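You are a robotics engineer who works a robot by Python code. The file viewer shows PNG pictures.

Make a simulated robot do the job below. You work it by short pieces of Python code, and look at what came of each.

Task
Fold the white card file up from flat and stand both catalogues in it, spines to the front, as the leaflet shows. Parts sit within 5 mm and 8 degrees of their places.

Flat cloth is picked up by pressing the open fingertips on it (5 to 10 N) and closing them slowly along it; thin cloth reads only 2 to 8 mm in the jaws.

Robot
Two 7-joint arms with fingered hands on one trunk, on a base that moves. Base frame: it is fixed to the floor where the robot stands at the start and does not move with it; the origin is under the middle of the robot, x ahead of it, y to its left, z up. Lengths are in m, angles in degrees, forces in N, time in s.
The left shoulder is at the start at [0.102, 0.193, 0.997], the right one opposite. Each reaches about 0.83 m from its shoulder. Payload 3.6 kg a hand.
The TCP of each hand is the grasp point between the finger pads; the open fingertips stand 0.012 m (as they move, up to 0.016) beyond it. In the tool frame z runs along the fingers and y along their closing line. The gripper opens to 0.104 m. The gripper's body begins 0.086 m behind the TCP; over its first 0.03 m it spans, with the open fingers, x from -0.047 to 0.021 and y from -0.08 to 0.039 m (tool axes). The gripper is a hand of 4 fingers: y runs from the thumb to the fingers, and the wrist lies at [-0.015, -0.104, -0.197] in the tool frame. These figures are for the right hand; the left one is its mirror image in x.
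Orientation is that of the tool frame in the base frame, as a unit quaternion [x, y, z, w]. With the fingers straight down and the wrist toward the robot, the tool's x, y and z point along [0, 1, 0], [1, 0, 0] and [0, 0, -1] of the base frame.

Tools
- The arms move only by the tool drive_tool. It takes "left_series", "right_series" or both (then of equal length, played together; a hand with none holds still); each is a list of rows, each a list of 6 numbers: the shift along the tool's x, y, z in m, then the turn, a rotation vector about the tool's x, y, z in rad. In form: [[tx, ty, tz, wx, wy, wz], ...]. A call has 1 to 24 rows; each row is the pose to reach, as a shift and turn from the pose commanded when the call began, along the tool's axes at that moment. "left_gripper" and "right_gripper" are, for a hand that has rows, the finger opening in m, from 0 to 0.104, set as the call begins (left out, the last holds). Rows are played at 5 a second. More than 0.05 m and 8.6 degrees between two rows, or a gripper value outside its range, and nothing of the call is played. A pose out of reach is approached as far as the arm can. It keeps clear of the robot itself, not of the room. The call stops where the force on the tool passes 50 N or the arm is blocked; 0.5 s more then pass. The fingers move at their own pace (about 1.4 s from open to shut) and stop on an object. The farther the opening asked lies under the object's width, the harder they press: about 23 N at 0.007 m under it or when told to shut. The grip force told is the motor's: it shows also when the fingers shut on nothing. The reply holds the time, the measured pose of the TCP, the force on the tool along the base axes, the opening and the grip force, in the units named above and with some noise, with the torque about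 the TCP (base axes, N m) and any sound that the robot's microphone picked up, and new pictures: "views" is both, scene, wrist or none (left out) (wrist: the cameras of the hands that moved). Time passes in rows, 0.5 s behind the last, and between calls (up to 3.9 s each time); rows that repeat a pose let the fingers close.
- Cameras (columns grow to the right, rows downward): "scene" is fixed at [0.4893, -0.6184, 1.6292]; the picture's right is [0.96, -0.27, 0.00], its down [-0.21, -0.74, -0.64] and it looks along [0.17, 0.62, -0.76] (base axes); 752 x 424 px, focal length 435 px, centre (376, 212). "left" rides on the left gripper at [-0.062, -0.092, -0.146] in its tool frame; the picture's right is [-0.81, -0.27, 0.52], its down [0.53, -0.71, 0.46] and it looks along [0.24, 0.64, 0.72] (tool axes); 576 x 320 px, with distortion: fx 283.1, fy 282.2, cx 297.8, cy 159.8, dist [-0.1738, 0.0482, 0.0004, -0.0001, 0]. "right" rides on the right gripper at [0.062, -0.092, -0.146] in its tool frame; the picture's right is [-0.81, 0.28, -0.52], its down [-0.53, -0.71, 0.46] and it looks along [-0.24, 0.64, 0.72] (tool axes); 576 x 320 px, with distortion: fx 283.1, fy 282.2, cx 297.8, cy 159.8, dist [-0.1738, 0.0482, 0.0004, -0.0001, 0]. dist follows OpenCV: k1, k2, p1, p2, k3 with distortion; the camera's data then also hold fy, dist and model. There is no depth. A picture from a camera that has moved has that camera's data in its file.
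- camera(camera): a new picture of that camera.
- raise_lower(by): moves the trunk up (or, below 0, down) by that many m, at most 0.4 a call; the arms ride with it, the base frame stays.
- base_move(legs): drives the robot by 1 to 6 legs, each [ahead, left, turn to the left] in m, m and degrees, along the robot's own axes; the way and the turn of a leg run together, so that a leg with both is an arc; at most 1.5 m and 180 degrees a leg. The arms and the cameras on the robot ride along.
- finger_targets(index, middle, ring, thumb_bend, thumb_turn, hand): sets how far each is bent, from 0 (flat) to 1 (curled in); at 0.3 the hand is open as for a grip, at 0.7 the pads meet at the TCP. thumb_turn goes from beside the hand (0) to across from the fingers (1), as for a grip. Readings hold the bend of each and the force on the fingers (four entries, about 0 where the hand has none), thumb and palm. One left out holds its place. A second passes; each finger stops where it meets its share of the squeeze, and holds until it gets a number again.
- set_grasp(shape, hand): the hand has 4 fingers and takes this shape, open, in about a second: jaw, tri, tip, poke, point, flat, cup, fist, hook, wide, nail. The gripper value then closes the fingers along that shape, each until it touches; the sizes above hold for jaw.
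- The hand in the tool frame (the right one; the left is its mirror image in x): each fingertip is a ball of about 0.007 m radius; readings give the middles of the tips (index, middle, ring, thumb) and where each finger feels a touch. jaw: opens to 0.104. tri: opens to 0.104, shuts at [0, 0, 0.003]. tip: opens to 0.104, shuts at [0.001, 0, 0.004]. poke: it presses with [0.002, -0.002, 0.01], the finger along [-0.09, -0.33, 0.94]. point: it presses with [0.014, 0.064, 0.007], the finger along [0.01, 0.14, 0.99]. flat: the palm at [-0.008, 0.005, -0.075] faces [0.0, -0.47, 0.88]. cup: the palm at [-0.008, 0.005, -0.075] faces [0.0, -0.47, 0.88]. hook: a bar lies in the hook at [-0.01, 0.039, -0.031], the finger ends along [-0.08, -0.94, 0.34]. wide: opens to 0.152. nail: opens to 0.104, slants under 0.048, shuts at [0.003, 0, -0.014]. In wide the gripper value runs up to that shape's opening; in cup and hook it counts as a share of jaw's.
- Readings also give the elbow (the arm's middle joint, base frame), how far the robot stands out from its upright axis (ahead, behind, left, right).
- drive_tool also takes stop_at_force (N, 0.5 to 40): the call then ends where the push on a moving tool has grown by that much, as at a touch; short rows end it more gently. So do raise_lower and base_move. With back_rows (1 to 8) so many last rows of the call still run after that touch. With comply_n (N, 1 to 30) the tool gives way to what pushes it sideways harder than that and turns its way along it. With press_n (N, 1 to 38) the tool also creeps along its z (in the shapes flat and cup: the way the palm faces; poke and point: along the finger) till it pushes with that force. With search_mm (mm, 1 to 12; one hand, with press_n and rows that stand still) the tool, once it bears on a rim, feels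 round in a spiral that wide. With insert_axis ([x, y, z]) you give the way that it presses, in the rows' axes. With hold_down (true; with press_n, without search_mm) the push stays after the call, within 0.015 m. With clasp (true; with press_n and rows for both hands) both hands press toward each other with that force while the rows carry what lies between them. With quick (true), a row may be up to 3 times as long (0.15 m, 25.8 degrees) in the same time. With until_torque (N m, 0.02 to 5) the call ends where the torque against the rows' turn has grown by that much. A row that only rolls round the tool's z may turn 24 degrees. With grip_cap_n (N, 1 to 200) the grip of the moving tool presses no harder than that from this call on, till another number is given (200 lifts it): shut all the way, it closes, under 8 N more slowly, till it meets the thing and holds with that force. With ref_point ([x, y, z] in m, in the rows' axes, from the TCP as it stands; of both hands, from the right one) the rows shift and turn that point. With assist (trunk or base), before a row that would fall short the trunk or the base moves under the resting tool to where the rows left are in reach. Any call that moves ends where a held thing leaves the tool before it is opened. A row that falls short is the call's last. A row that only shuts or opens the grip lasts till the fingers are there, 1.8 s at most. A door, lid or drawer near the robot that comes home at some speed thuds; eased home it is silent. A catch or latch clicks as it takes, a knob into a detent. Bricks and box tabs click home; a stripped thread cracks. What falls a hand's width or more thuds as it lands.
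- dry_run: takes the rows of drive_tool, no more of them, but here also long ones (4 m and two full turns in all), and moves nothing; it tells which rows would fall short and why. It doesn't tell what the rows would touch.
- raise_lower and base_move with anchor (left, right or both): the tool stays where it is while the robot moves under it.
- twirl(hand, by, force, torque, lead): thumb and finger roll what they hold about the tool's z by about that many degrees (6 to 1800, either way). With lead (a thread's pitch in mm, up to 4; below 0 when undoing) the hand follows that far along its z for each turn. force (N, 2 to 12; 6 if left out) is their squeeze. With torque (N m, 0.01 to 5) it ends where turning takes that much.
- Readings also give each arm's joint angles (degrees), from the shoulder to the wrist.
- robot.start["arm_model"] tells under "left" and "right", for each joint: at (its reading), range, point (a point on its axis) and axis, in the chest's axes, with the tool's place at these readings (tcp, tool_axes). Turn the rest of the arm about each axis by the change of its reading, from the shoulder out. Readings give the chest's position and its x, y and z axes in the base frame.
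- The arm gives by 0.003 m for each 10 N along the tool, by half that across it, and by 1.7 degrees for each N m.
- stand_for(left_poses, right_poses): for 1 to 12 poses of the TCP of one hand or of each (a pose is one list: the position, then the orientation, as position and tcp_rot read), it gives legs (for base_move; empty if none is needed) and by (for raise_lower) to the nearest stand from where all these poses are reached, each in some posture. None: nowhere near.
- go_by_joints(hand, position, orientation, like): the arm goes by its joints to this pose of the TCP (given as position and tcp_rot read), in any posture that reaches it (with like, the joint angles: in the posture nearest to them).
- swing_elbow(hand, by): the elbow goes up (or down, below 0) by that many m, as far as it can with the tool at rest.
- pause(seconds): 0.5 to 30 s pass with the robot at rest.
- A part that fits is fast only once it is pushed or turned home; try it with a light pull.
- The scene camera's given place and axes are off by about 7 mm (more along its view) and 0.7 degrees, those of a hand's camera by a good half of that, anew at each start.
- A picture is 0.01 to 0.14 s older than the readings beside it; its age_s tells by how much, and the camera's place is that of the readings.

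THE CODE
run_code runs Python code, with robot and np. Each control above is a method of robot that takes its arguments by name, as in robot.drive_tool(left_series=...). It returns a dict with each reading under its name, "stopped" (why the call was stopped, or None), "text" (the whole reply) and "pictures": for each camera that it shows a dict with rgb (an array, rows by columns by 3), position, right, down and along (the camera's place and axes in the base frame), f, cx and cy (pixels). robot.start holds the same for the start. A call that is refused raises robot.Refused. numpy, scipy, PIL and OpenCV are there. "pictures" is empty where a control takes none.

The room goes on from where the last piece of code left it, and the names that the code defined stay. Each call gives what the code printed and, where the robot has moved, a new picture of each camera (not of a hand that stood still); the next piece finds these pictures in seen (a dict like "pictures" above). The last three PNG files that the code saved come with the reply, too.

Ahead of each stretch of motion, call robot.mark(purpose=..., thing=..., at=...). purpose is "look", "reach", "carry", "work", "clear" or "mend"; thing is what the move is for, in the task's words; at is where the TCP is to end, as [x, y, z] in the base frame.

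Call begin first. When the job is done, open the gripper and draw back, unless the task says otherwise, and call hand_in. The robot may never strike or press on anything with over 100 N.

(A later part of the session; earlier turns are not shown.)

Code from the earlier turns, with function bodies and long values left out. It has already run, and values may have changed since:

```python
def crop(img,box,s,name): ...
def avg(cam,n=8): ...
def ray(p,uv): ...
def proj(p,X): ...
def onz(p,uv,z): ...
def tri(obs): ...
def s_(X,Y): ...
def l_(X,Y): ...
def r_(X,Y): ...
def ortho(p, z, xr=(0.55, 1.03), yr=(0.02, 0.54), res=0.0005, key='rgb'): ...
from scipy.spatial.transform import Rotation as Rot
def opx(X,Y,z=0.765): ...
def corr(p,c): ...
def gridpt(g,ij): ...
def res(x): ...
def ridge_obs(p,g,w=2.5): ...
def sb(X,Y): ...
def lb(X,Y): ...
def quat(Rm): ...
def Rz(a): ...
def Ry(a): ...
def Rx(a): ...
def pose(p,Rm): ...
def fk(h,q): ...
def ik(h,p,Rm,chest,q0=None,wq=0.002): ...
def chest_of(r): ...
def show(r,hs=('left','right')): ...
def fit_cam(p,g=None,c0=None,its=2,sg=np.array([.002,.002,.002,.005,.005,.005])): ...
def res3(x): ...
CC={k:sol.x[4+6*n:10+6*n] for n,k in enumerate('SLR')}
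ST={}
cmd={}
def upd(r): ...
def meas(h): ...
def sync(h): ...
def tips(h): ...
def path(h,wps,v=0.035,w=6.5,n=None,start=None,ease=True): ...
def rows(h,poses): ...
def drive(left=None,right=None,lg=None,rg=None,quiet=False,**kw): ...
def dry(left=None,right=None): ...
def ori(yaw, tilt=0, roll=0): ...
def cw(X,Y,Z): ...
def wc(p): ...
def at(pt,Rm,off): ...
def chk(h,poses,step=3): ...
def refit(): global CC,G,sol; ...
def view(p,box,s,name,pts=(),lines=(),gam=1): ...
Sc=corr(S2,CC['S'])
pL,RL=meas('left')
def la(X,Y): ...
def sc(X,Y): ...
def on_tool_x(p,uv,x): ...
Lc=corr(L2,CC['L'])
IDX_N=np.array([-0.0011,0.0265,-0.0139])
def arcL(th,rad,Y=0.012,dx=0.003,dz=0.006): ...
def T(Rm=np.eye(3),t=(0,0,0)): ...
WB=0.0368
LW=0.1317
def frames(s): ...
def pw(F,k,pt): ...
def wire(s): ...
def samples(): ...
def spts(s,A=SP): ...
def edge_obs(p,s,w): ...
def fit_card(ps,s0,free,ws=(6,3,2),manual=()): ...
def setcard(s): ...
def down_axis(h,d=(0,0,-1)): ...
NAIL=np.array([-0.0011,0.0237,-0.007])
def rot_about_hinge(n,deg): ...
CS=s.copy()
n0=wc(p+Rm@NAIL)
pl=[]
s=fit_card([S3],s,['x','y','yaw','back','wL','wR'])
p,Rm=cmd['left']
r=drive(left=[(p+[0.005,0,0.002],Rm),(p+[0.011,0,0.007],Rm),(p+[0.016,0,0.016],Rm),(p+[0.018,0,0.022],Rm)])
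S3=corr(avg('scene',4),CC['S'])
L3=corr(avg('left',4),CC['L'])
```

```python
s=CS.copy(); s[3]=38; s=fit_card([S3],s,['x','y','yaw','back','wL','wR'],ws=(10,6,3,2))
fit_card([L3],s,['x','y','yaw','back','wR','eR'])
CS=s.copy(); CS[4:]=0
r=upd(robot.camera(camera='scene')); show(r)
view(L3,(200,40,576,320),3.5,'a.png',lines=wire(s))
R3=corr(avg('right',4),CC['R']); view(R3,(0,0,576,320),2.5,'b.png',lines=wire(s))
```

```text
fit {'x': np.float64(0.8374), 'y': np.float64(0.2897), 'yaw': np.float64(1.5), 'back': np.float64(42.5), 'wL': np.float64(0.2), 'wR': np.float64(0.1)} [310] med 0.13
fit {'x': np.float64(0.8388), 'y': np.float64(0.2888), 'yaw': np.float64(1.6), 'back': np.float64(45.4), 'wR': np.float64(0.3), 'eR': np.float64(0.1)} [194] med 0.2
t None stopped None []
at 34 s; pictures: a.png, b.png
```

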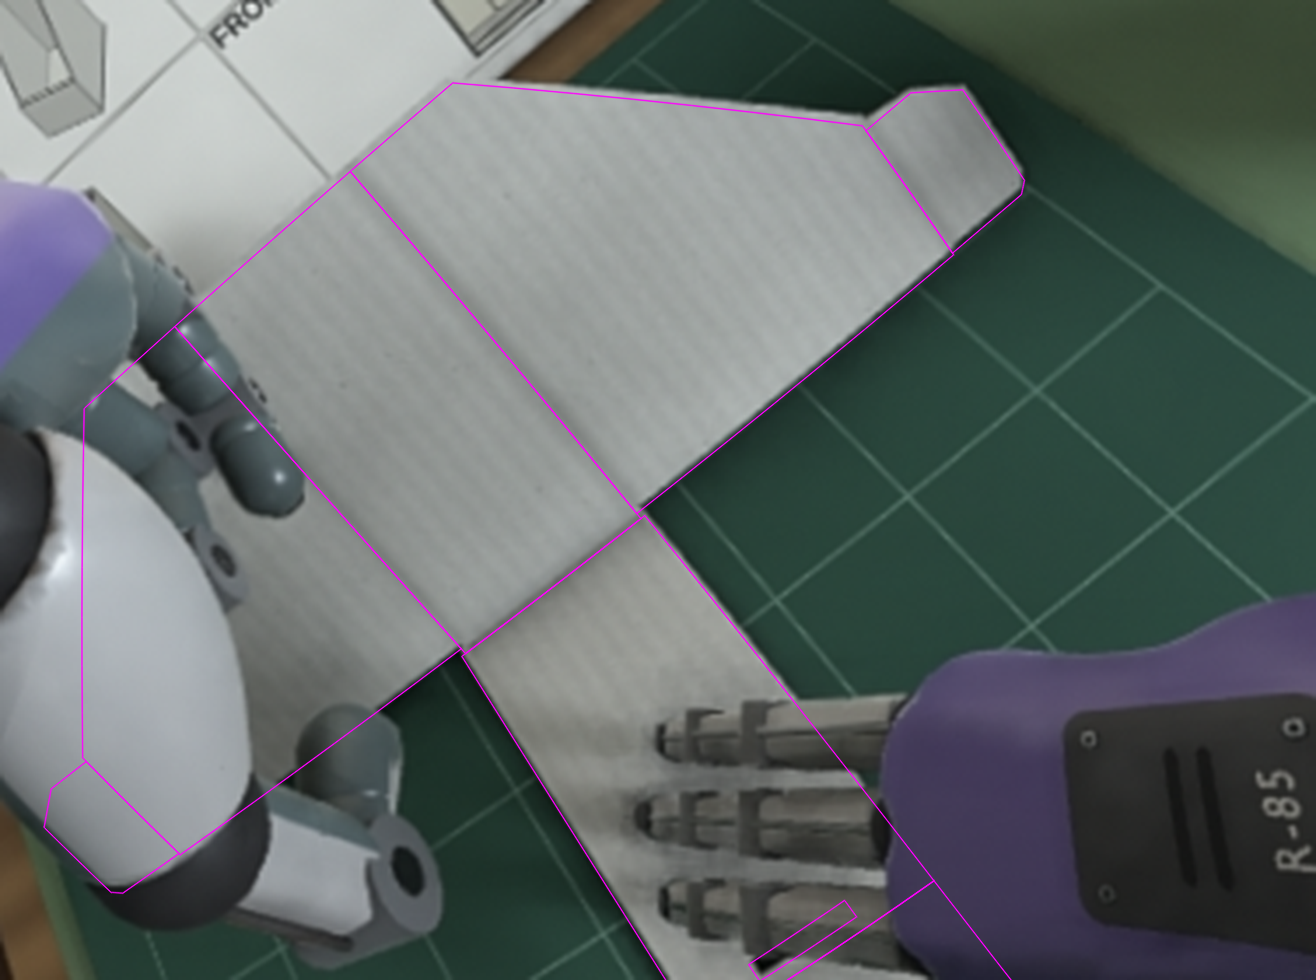

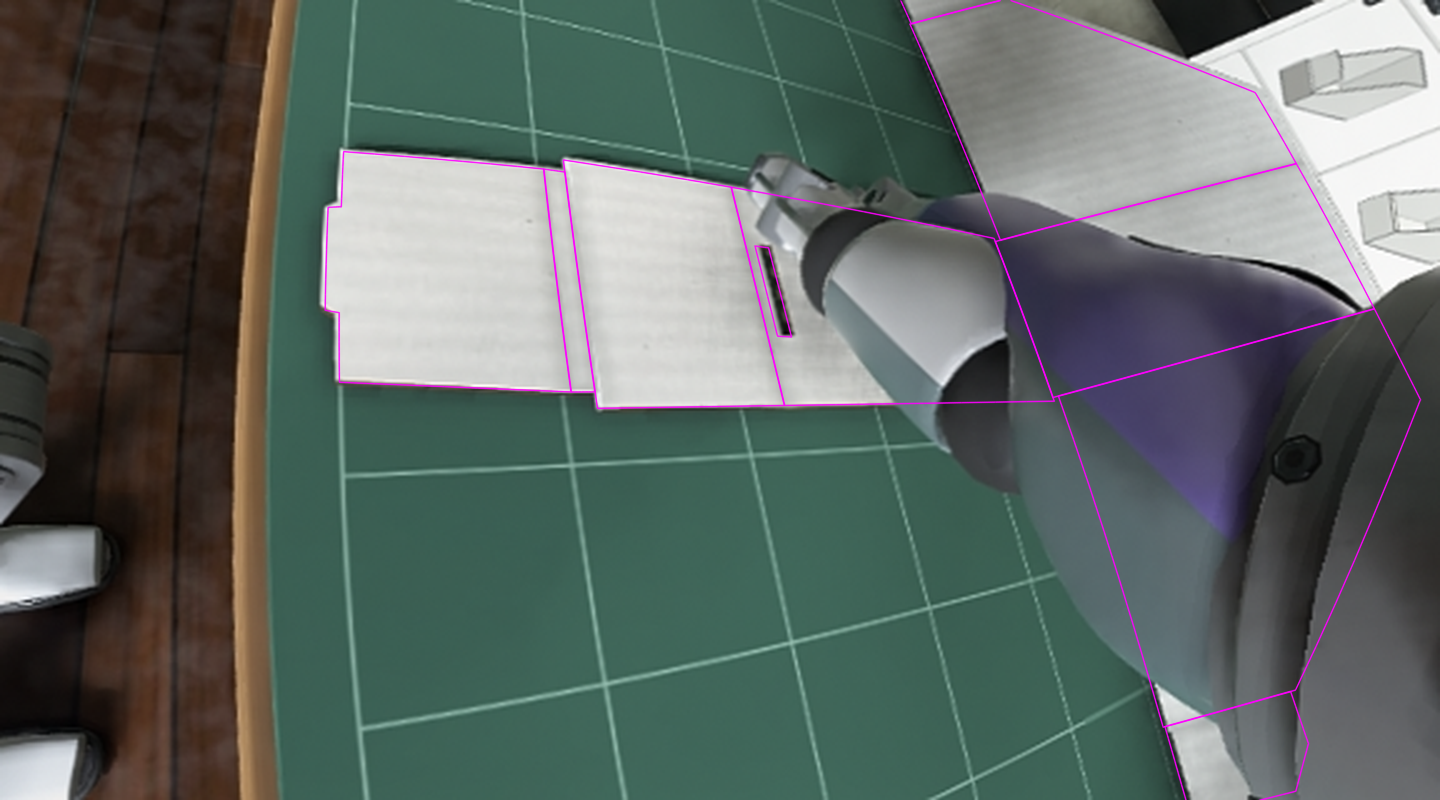

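```python
CS[:3]=[0.8375,0.2893,1.5]; setcard(CS)
sync('left'); sync('right')
MIDR=np.array([-0.0113,0.1081,-0.0214])
def backpt(th,rad,off,Y):
    t=np.radians(th); return cw(rad*np.cos(t)+off*np.sin(t),Y,0.001+rad*np.sin(t)-off*np.cos(t))
Rl=ori(-15,5); YL=0.018
pl=path('left',[at(cw(0.08,YL,0.15),Rl,IDX_N),at(cw(0.126,YL,0.112),Rl,IDX_N),at(cw(0.122,YL,0.082),Rl,IDX_N),at(backpt(41,0.133,0.009,YL),Rl,IDX_N)],n=11)
Rr=ori(30,4)
p,Rm=cmd['right']
pr=path('right',[(p+[-0.002,0,0.012],Rm),at(cw(-0.108,0.0,0.018),Rr,MIDR),at(cw(-0.110,0.0,0.010),Rr,MIDR)],n=11)
chk('right',pr,5); chk('left',pl,5); dry(pl,pr)
```

```text
right 0 [0.685 0.215 0.777] [  91.   46.  -82.  126. -129.   62. -155.] 0.0 elb [ 0.56 -0.14  0.99] wr [0.65 0.14 0.98]
right 5 [0.655 0.23  0.775] [  85.   43.  -81.  134. -144.   73. -133.] 0.0 elb [ 0.56 -0.12  0.97] wr [0.6  0.16 0.98]
right 10 [0.627 0.242 0.761] [  79.   39.  -83.  137. -157.   84. -118.] 0.0 elb [ 0.55 -0.1   0.94] wr [0.56 0.18 0.96]
left 0 [0.809 0.306 0.92 ] [  99.   27.  -59.  109.   48. -100.   57.] 0.0 elb [0.63 0.58 1.01] wr [0.73 0.33 1.13]
left 5 [0.904 0.318 0.897] [101.  24. -60.  86.  49. -83.  36.] 0.0 elb [0.64 0.56 1.02] wr [0.82 0.36 1.1 ]
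left 10 [0.917 0.318 0.834] [ 96.  23. -62.  80.  45. -75.  34.] 0.0 elb [0.63 0.55 0.99] wr [0.84 0.36 1.04]
every row is in reach
left fingertips at the last pose, as now bent (base frame): [[0.946, 0.308, 0.845], [0.92, 0.326, 0.881], [0.922, 0.342, 0.889], [0.892, 0.323, 0.851]]
right fingertips at the last pose, as now bent (base frame): [[0.706, 0.299, 0.771], [0.724, 0.283, 0.762], [0.73, 0.261, 0.77], [0.659, 0.306, 0.797]]
at 34 s; pictures: scene
```

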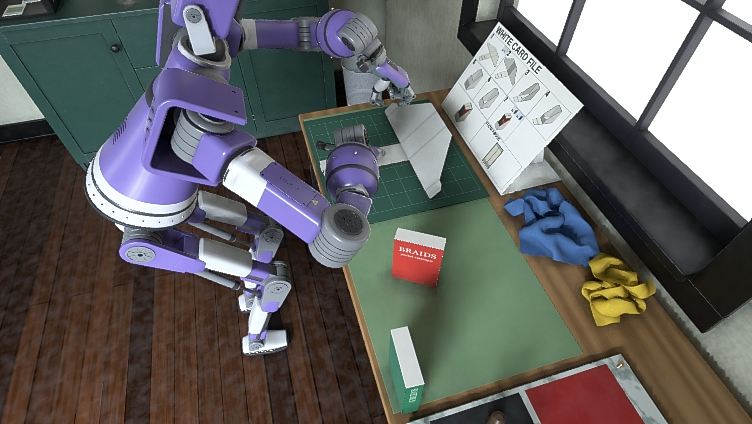

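```python
import re,ast
def dry_tips(h,row):
    t=robot.dry_run(**{h+'_series':[row]})['text']
    m=re.search(h+r' fingertips at the last pose[^:]*: (\[\[.*?\]\])',t)
    return np.array(ast.literal_eval(m.group(1))) if m else t
def csync(h):
    a=dry_tips(h,[0]*6); ax=[]
    for i in range(3):
        row=[0.]*6; row[i]=1.0; b=dry_tips(h,row)
        if isinstance(b,str): print(b); return
        ax.append((b-a).mean(0))
    U,_,Vt=np.linalg.svd(np.array(ax).T); Rm=U@Vt
    p=(a-np.array(ST[h+'_fingertips'])@Rm.T).mean(0); cmd[h]=(p,Rm)
    pm,Rmm=meas(h); print(h,'cmd-meas mm',np.round((p-pm)*1000,1),'deg',np.round(np.degrees(Rot.from_matrix(Rm@Rmm.T).as_rotvec()),2))
csync('left');csync('right')
```

```text
left cmd-meas mm [ 0.9 -1.2 -0.4] deg [-0.17  0.06 -0.  ]
right cmd-meas mm [-0.5 -1.8 -5. ] deg [-1.68  1.46 -0.44]
at 34 s; pictures: scene
```

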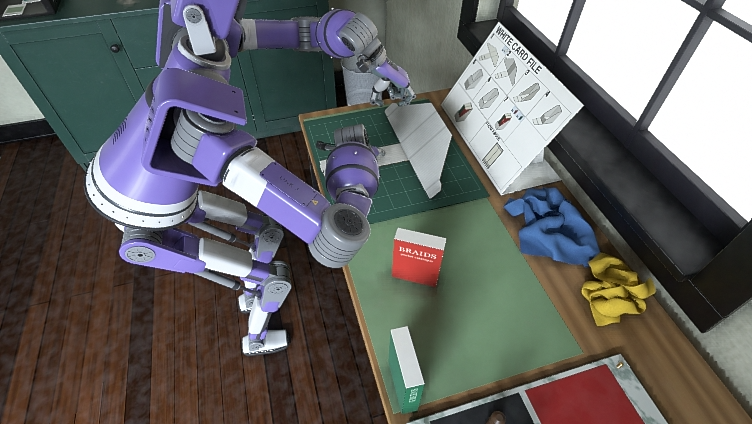

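```python
def csync(h,quiet=True):
    a=dry_tips(h,[0]*6); ax=[]
    for i in range(3):
        row=[0.]*6; row[i]=1.0; ax.append((dry_tips(h,row)-a).mean(0))
    U,_,Vt=np.linalg.svd(np.array(ax).T); Rm=U@Vt
    p=(a-np.array(ST[h+'_fingertips'])@Rm.T).mean(0); cmd[h]=(p,Rm)
    pm,Rmm=meas(h)
    if not quiet: print(h,'cmd-meas mm',np.round((p-pm)*1000,1),'deg',np.round(np.degrees(Rot.from_matrix(Rm@Rmm.T).as_rotvec()),2))
sync=csync
Rr=ori(33,6)
p,Rm=cmd['right']
pr=path('right',[(p+[-0.001,0,0.021],Rm),at(cw(-0.106,0.0,0.019),Rr,MIDR),at(cw(-0.108,0.0,0.010),Rr,MIDR)],n=10,v=0.02)
pl=path('left',[at(cw(0.08,YL,0.15),Rl,IDX_N),at(cw(0.126,YL,0.112),Rl,IDX_N),at(cw(0.124,YL,0.082),Rl,IDX_N),at(backpt(40,0.134,0.010,YL),Rl,IDX_N)],n=10)
robot.mark(purpose='reach',thing='white card file: floor and outer face of the back',at=[float(v) for v in pl[-1][0]])
r=drive(pl,pr)
print(np.round(wc(tips('right')),4)); print(np.round(wc(tips('left')),4))
r=drive(right=[cmd['right']]*4,press_n=9,hold_down=True,insert_axis=down_axis('right'))
print(np.round(wc(tips('right')),4))
S3=corr(avg('scene',4),CC['S']); s=fit_card([S3],CS,['x','y','yaw','back'])
view(S3,(340,60,470,210),7,'a.png',lines=wire(s))
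```

```text
t 36.3 stopped None []
left [0.9208, 0.3184, 0.8322] F [0.8, 0.3, 0.0] gap 0.0415 grip 0.1 ff [0.3, 0.3, 0.0, 0.1, 0.1, 0.0] q [96.5, 22.8, -62.3, 79.4, 45.8, -74.1, 33.7] elb [0.6314, 0.5518, 0.9983]
right [0.6307, 0.2358, 0.7644] F [0.1, -0.8, 0.4] gap 0.0959 grip 0.0 ff [0.0, 0.4, 0.1, 0.0, 0.0, 0.0] q [81.9, 40.2, -83.3, 136.9, -152.1, 81.7, -120.3] elb [0.5538, -0.1123, 0.9458]
  err mm [ 1.1  0.  -0.1] deg 0.3
  err mm [-0.6 -0.4  0. ] deg 0.4
["left joints allow a turn about the tool's z of: [70.0, -90.0]", "right joints allow a turn about the tool's z of: [40.0, -40.0]"]
[[-0.1306  0.0138  0.0154]
 [-0.1108 -0.0012  0.0097]
 [-0.1056 -0.0244  0.0146]
 [-0.1782  0.018   0.0409]]
[[0.1114 0.0174 0.0799]
 [0.0859 0.035  0.1149]
 [0.0893 0.0519 0.1228]
 [0.0586 0.0337 0.0852]]
t 37.3 stopped None []
right [0.6304, 0.2361, 0.7605] F [-1.4, -2.2, 5.3] gap 0.0959 grip 0.0 ff [0.1, 5.5, 0.0, 0.0, 0.1, 0.0] q [81.2, 40.4, -83.9, 136.6, -154.0, 80.8, -120.2] elb [0.5531, -0.1134, 0.9466]
  err mm [-0.9 -0.1 -3.9] deg 0.9
["right joints allow a turn about the tool's z of: [40.0, -40.0]"]
[[-0.131   0.014   0.0124]
 [-0.1088 -0.0003  0.0084]
 [-0.106  -0.0241  0.0117]
 [-0.1788  0.0182  0.0375]]
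fit {'x': np.float64(0.8302), 'y': np.float64(0.2894), 'yaw': np.float64(1.9), 'back': np.float64(36.4)} [313] med 0.14
at 37 s; pictures: scene, right, left, a.png
```

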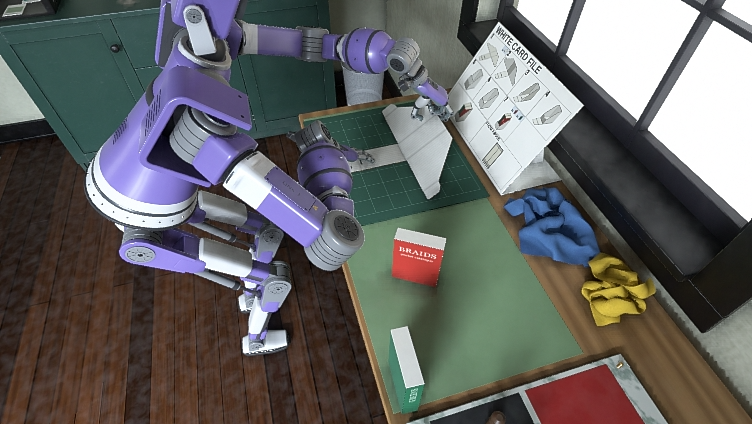

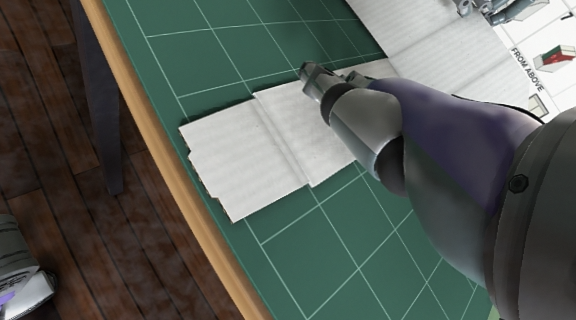

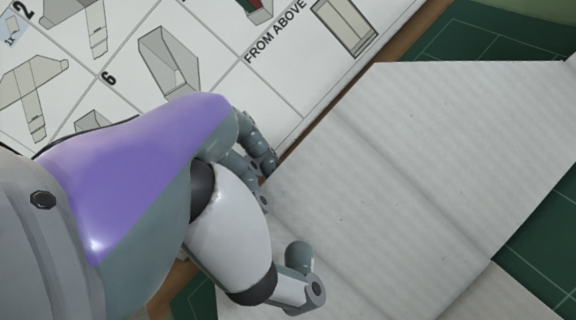

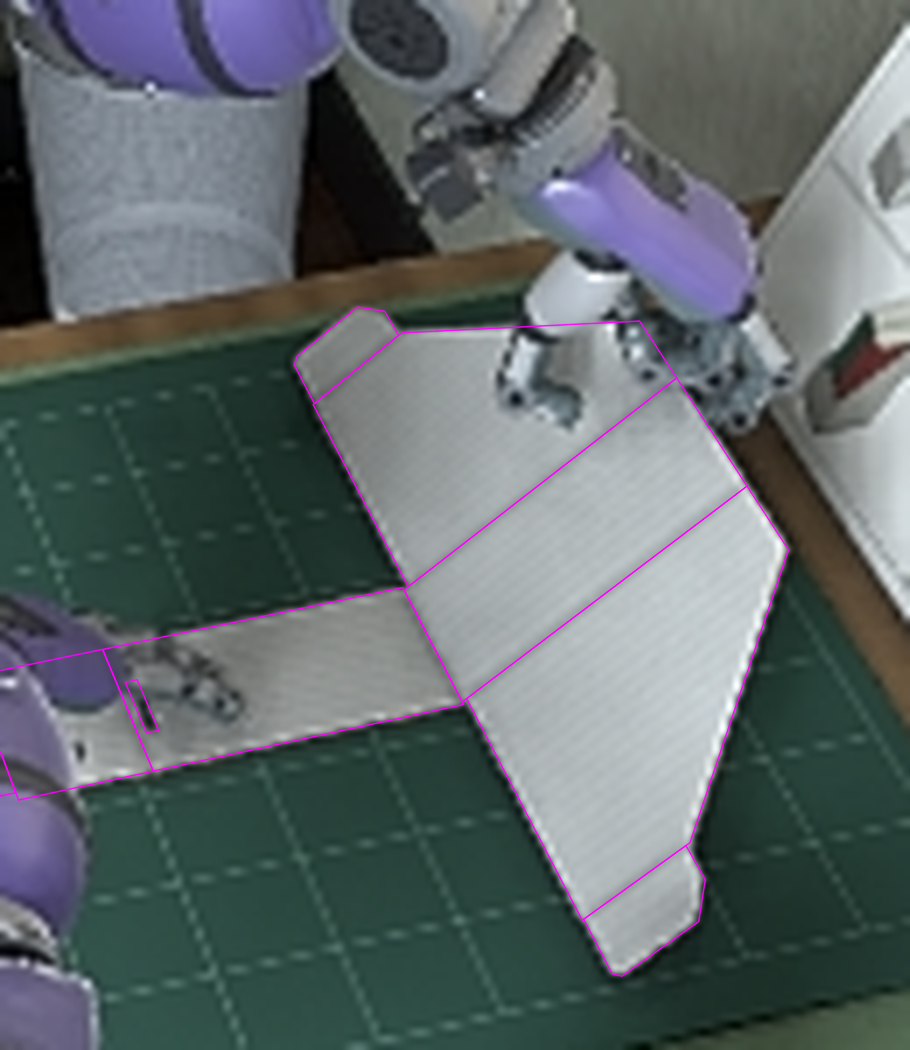

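```python
for k,a,b in(('midDIP',la(320,600),sc(466,497)),('midPIP',la(268,422),sc(542,500))):
    X,e=tri([(Lc,a),(Sc,b)]); print(k,np.round((X-pL)@RL,4),e)
CS=s.copy(); setcard(CS)
L3=corr(avg('left',4),CC['L']); R3=corr(avg('right',4),CC['R'])
fit_card([L3],CS,['back']); fit_card([R3],CS,['x','y','yaw'])
r=upd(robot.pause(seconds=0.5)); show(r); print(r.get('left_touch'),np.round(wc(tips('left')),4))
view(L3,(220,110,420,260),6,'a.png',tips('left')[:1],gam=0.7)
view(R3,(420,0,576,60),8,'b.png',gam=0.9)
crop(S3['rgb'],(410,90,470,140),18,'c.png')
```

```text
midDIP [ 0.0047  0.0031 -0.0299] [array([0.6, 0.7]), array([ 0.2, -0.1])]
midPIP [ 0.006   0.0323 -0.0299] [array([-0.3, -0.2]), array([-0.1,  0.1])]
fit {'back': np.float64(41.1)} [116] med 2.0
fit {'x': np.float64(0.8309), 'y': np.float64(0.2895), 'yaw': np.float64(2.1)} [136] med 0.2
t 37.8 stopped None []
left [0.9205, 0.3182, 0.8325] F [0.4, -0.7, -0.2] gap 0.0409 grip 0.0 ff [0.5, 0.6, 0.1, 0.1, 0.1, 0.0] q [96.5, 22.8, -62.3, 79.4, 45.9, -74.1, 33.6] elb [0.6306, 0.5481, 0.9937]
right [0.6315, 0.237, 0.7586] F [-2.4, -1.5, 5.9] gap 0.0959 grip 0.0 ff [0.0, 6.5, 0.0, 0.0, 0.0, 0.0] q [81.0, 40.5, -84.0, 136.6, -154.6, 80.4, -120.2] elb [0.5543, -0.1128, 0.9462]
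[[-0.002, 0.0234, -0.0193], [0.0106, 0.0199, -0.0225], None, None] [[0.1178 0.016  0.0799]
 [0.0934 0.0337 0.1152]
 [0.097  0.0506 0.1231]
 [0.0659 0.0327 0.0856]]
at 38 s; pictures: scene, a.png, b.png, c.png
```

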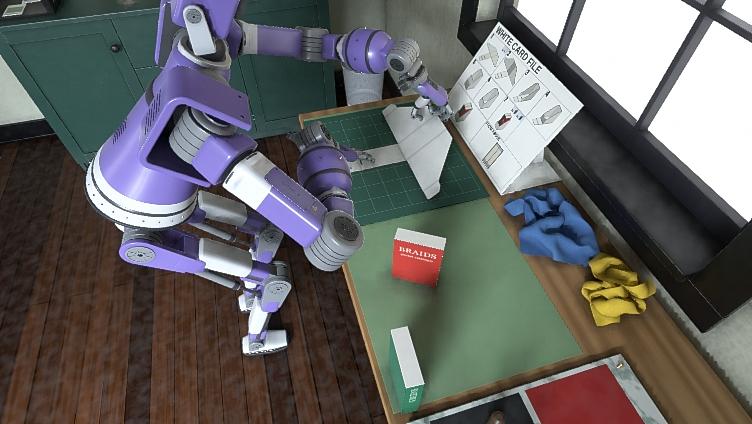

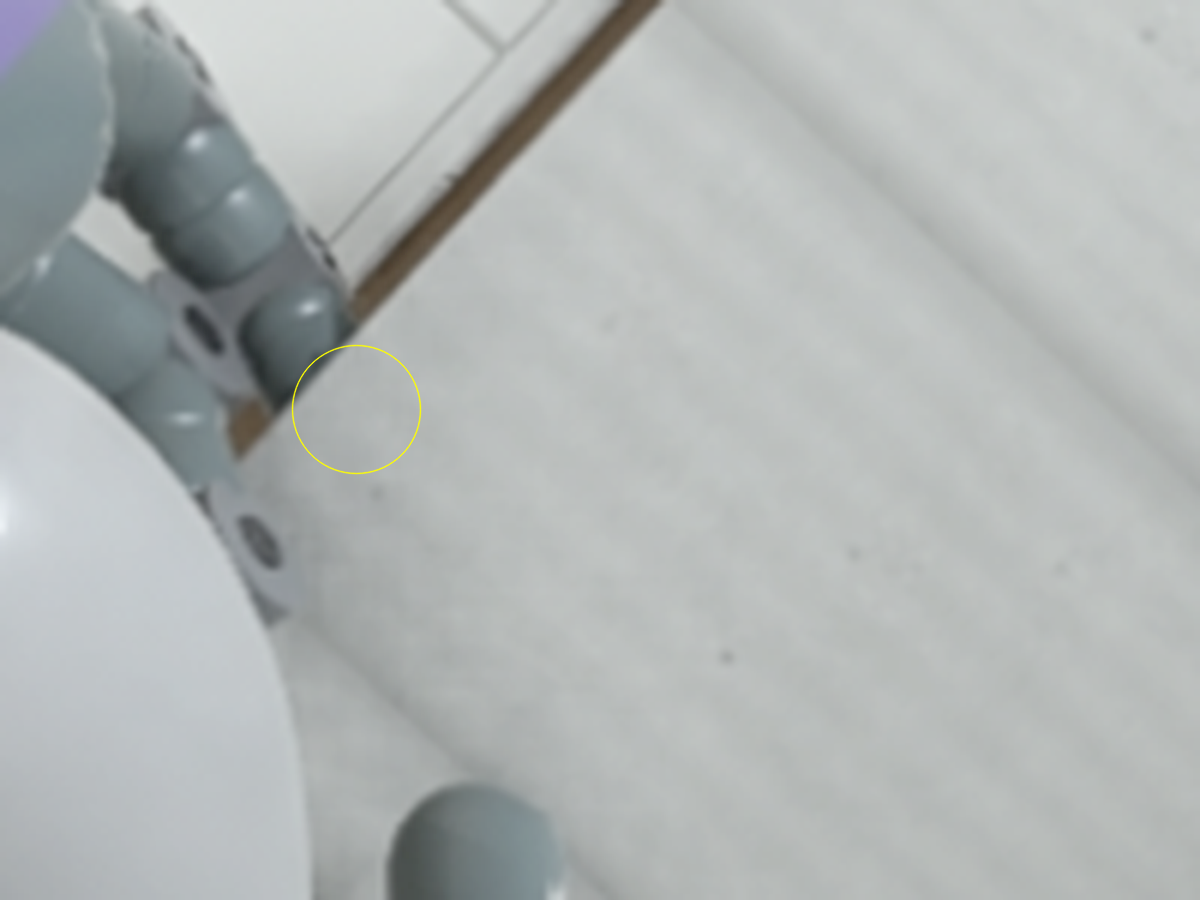

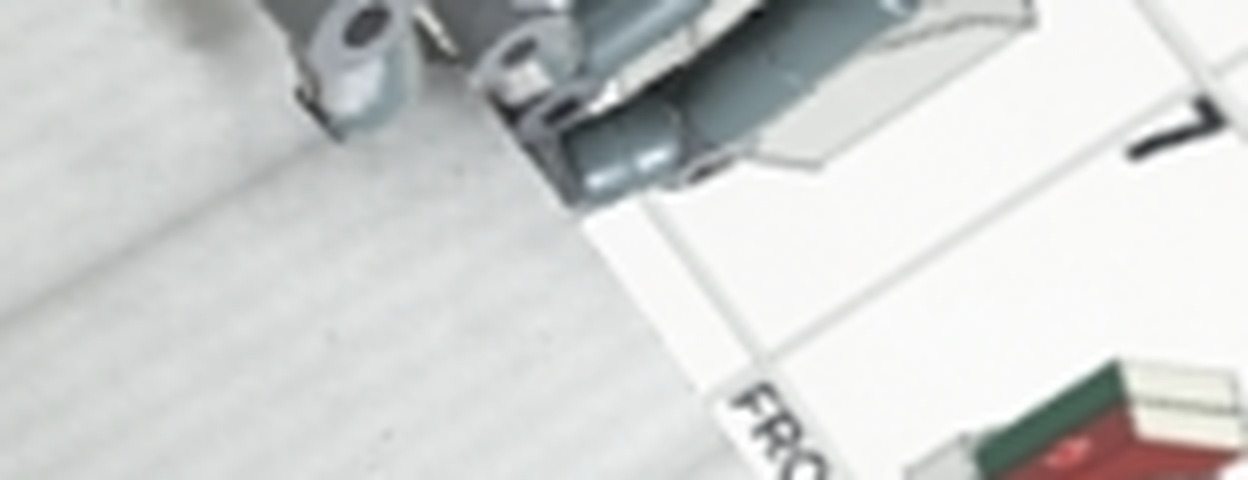

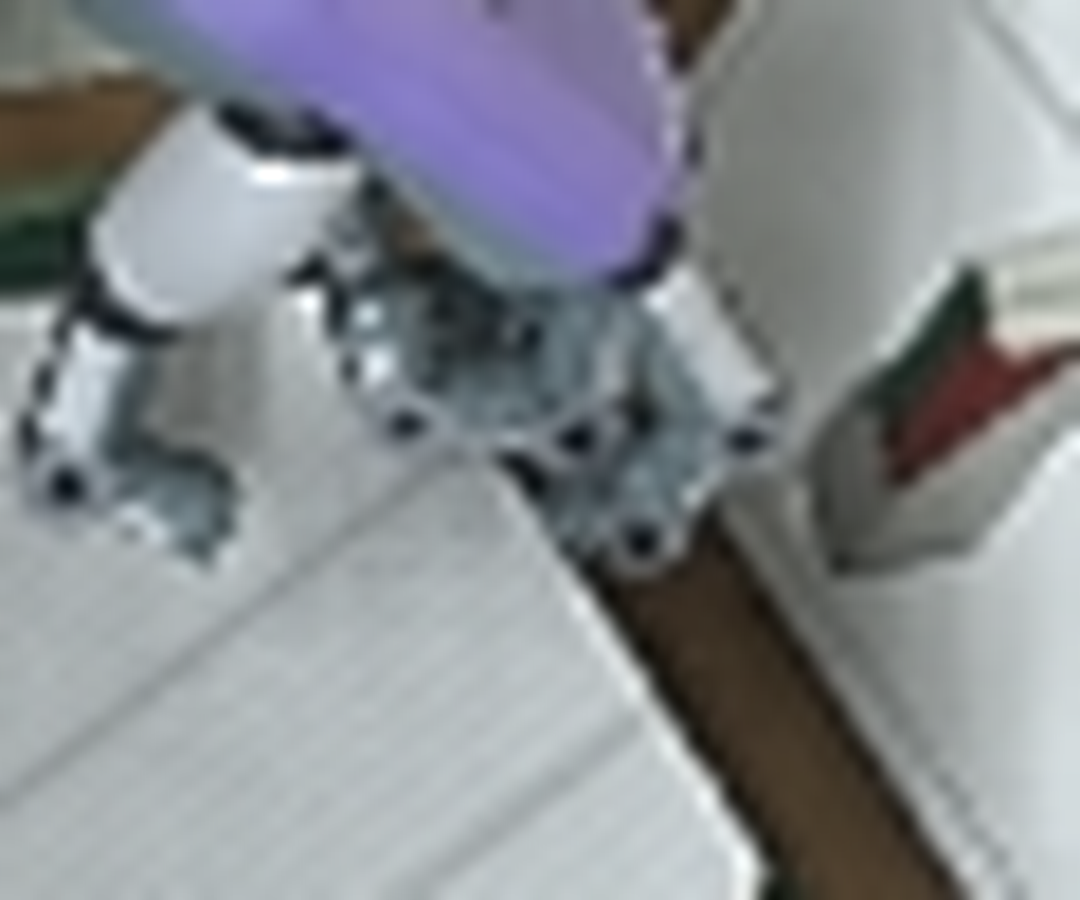

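```python
def backpose(th):
    rc=np.interp(th,[36,60,90,120,145],[0.1425,0.140,0.139,0.134,0.130]); yw=np.interp(th,[36,80,145],[-15,-18,-40])
    return at(backpt(th,rc,0.0075,0.016),ori(yw,5),IDX_N)
pl=[backpose(t) for t in(39,44,51,59,67,75,83,91,99,107,115,123,130,136,141,144,145,145,145)]
print(np.round(pl[0][0]-cmd['left'][0],4)); dry(pl)
robot.mark(purpose='work',thing='white card file: crease the back',at=[float(v) for v in pl[-1][0]])
r=drive(left=pl); show(r,['right']); print(r.get('left_touch'),np.round(wc(tips('left')),4))
S3=corr(avg('scene',4),CC['S']); s=CS.copy(); s[3]=145; s=fit_card([S3],s,['x','y','yaw','back'])
view(S3,(320,60,470,210),7,'a.png',lines=wire(s))
```

```text
[-0.0012 -0.0007  0.0052]
every row is in reach
left fingertips at the last pose, as now bent (base frame): [[0.728, 0.302, 0.846], [0.713, 0.327, 0.882], [0.721, 0.341, 0.89], [0.686, 0.337, 0.852]]
t 42.4 stopped stopped in row 19 (left hand): the force on the tool passed its limit at 50 N (the readings are from after the stop); the commanded pose is now the measured one []
left [0.7241, 0.3195, 0.8659] F [8.1, 1.2, 15.0] gap 0.048 grip 0.0 ff [15.8, 0.1, 0.0, 0.0, 0.1, 0.0] q [86.0, 45.2, -59.3, 130.7, 50.9, -77.9, 36.2] elb [0.5564, 0.656, 0.9814]
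  err mm [17.  -1.  31.4] deg 5.4
["left joints allow a turn about the tool's z of: [210.0, -120.0]", 'stops so far: 1, the hardest at 50 N', 'stopped in row 19 (left hand): the force on the tool passed its limit at 50 N (the readings are from after the stop); the commanded pose is now the measured one']
t 42.4 stopped stopped in row 19 (left hand): the force on the tool passed its limit at 50 N (the readings are from after the stop); the commanded pose is now the measured one []
right [0.632, 0.2377, 0.7622] F [1.1, 0.8, 3.1] gap 0.0959 grip 0.1 ff [0.1, 3.4, 0.0, 0.0, 0.1, 0.0] q [80.6, 41.4, -84.1, 138.0, -157.2, 79.7, -119.8] elb [0.5496, -0.1171, 0.9426]
[[-0.0042, 0.0233, -0.0012], None, None, None] [[-0.0862  0.0179  0.11  ]
 [-0.103   0.043   0.1483]
 [-0.0935  0.0576  0.156 ]
 [-0.1266  0.0511  0.1166]]
fit {'x': np.float64(0.8346), 'y': np.float64(0.2987), 'yaw': np.float64(5.9), 'back': np.float64(146.1)} [179] med 0.36
at 43 s; hardest force stop 50 N; pictures: scene, right, left, a.png
```

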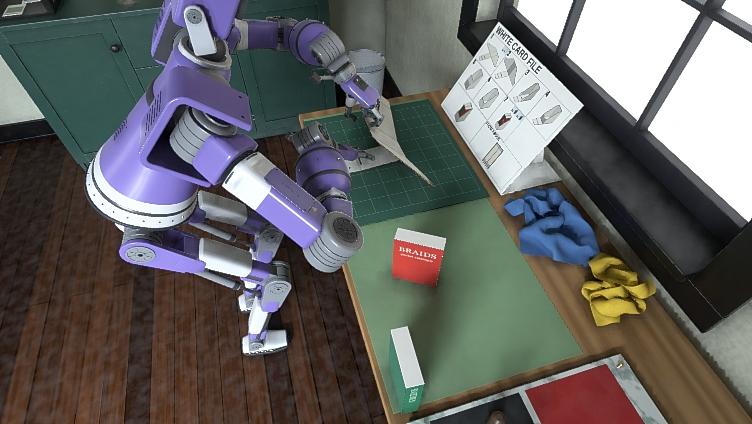

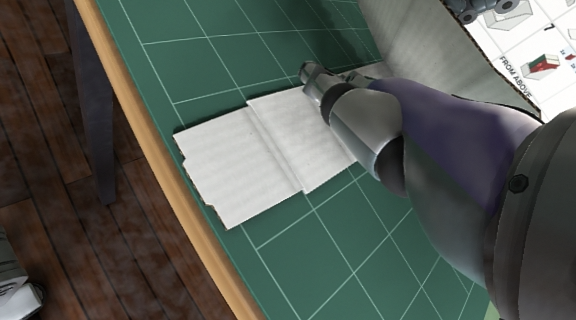

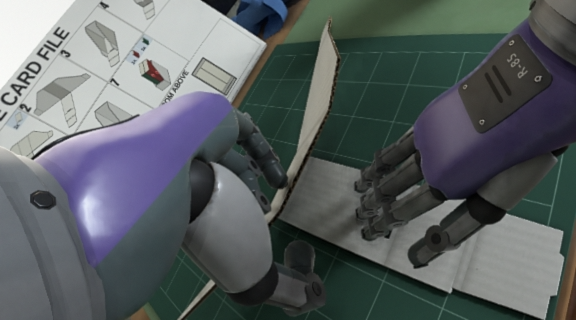

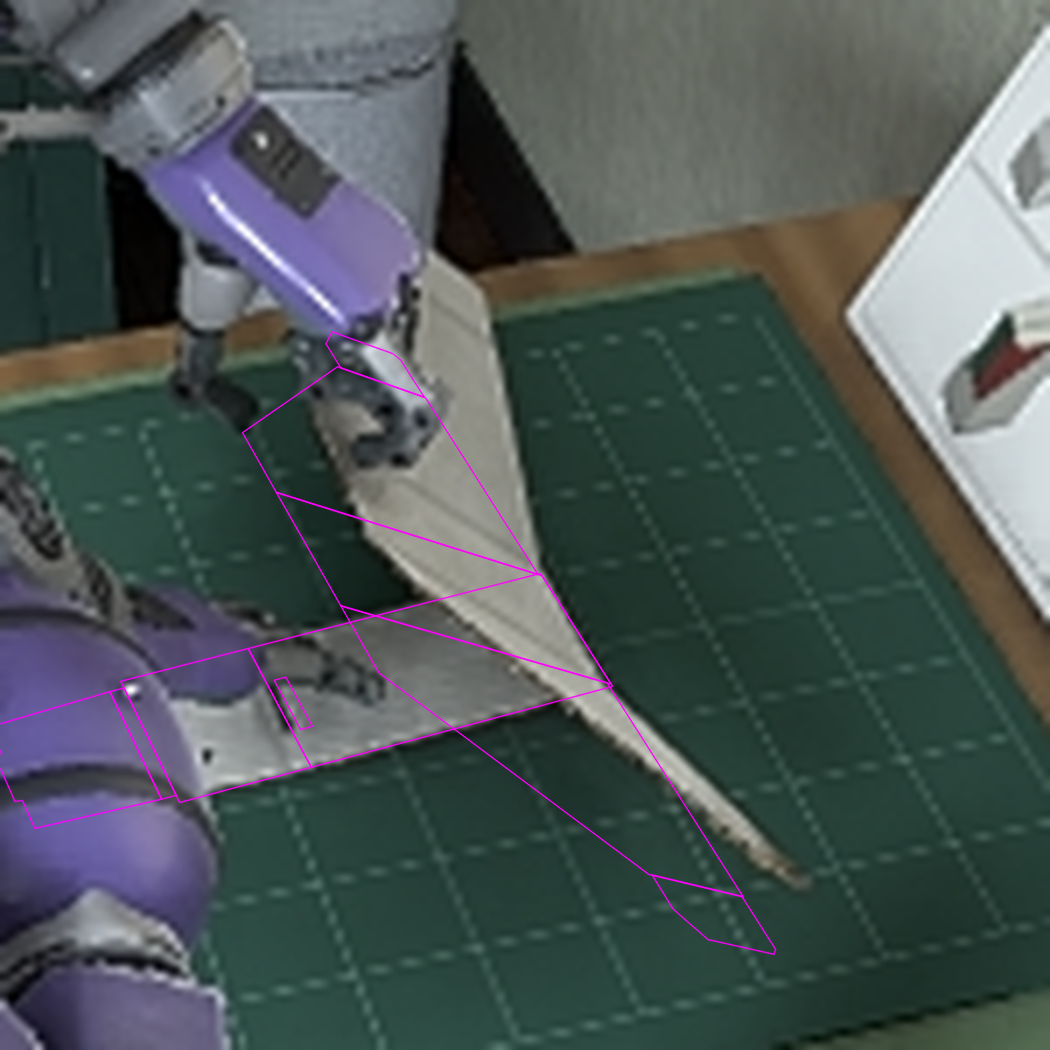

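```python
print(r['text'])
L3=corr(avg('left',4),CC['L']); R3=corr(avg('right',4),CC['R'])
def sv(X,Y,box=(320,60),k=7): return np.array([box[0]+X/k,box[1]+Y/k])
man=[(S3,'eR',(.003,-.0335),sv(810,885)),(S3,'back',(0,-WB),sv(604,686)),(S3,'back',(0,WB),sv(538,573)),(S3,'wR',(.1448,-.041),sv(366,530)),(S3,'wL',(.0023,LW),sv(490,335))]
s2=s.copy(); s2[3]=125; s2[4]=s2[5]=-20
s2=fit_card([S3],s2,['x','y','back','wL','wR'],ws=(0,),manual=man)
s2=fit_card([S3,L3],s2,['x','y','yaw','back','wL','wR'],ws=(4,3,2))
view(S3,(320,60,470,210),7,'a.png',lines=wire(s2))
view(L3,(160,0,460,320),4,'b.png',lines=[],gam=0.7)
view(L3,(160,0,460,320),4,'c.png',lines=wire(s2),gam=0.7)
```

```text
time_s: 42.4
left_position: [0.7241, 0.3195, 0.8659]
left_tcp_rot: [0.901, 0.434, -0.001, 0.002]
left_ft_force: [8.1, 1.2, 15.0]
left_mean force: [21.82, 3.42, 43.08]
left_ft_torque: [-0.25, -0.2, 0.16]
left_finger_gap: 0.048
left_gripper_force: 0.0
left_shape: nail
left_bend: [0.64, 0.93, 0.95, 0.42, 1.0]
left_finger forces: [15.8, 0.1, 0.0, 0.0, 0.1, 0.0]
left_fingertips: [[0.0002, 0.0246, -0.0084], [0.0083, -0.0044, -0.0468], [0.0255, -0.0067, -0.0546], [-0.0008, -0.0277, -0.0151]]
left_touch: [[-0.0042, 0.0233, -0.0012], -, -, -]
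left_joint angles: [86.0, 45.2, -59.3, 130.7, 50.9, -77.9, 36.2]
left_elbow: [0.5564, 0.656, 0.9814]
right_position: [0.632, 0.2377, 0.7622]
right_tcp_rot: [0.476, 0.879, -0.018, -0.007]
right_ft_force: [1.1, 0.8, 3.1]
right_mean force: [-2.49, -1.86, 12.45]
right_ft_torque: [0.17, -0.28, 0.03]
right_finger_gap: 0.0959
right_gripper_force: 0.1
right_shape: flat
right_bend: [0.0, 0.03, 0.0, 0.7, 0.0]
right_finger forces: [0.1, 3.4, 0.0, 0.0, 0.1, 0.0]
right_fingertips: [[0.0126, 0.0964, -0.025], [-0.0116, 0.1016, -0.0147], [-0.033, 0.098, -0.0245], [0.041, 0.0556, -0.0465]]
right_touch: [-, [-0.0111, 0.1026, -0.0096], -, -]
right_joint angles: [80.6, 41.4, -84.1, 138.0, -157.2, 79.7, -119.8]
right_elbow: [0.5496, -0.1171, 0.9426]
left joints allow a turn about the tool's z of: [210.0, -120.0]
trunk travel left (down, up): [-0.342, 0.194]
robot x, y, heading: [0.2797, 0.2619, -0.1]
stands out: [0.502, 0.276, 0.47, 0.441]
chest position: [0.3409, 0.2613, 1.1204]
chest axes: [[0.8473, 0.0012, -0.5311], [-0.0016, 1.0, -0.0003], [0.5311, 0.0011, 0.8473]]
stops so far: 1, the hardest at 50 N
stopped in row 19 (left hand): the force on the tool passed its limit at 50 N (the readings are from after the stop); the commanded pose is now the measured one
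fit {'x': np.float64(0.8265), 'y': np.float64(0.3104), 'back': np.float64(132.9), 'wL': np.float64(-21.1), 'wR': np.float64(-10.7)} [0] med 1.94
fit {'x': np.float64(0.8341), 'y': np.float64(0.3012), 'yaw': np.float64(2.0), 'back': np.float64(135.0), 'wL': np.float64(-13.9), 'wR': np.float64(-13.9)} [349, 153] med 0.31
at 43 s; pictures: a.png, b.png, c.png
```

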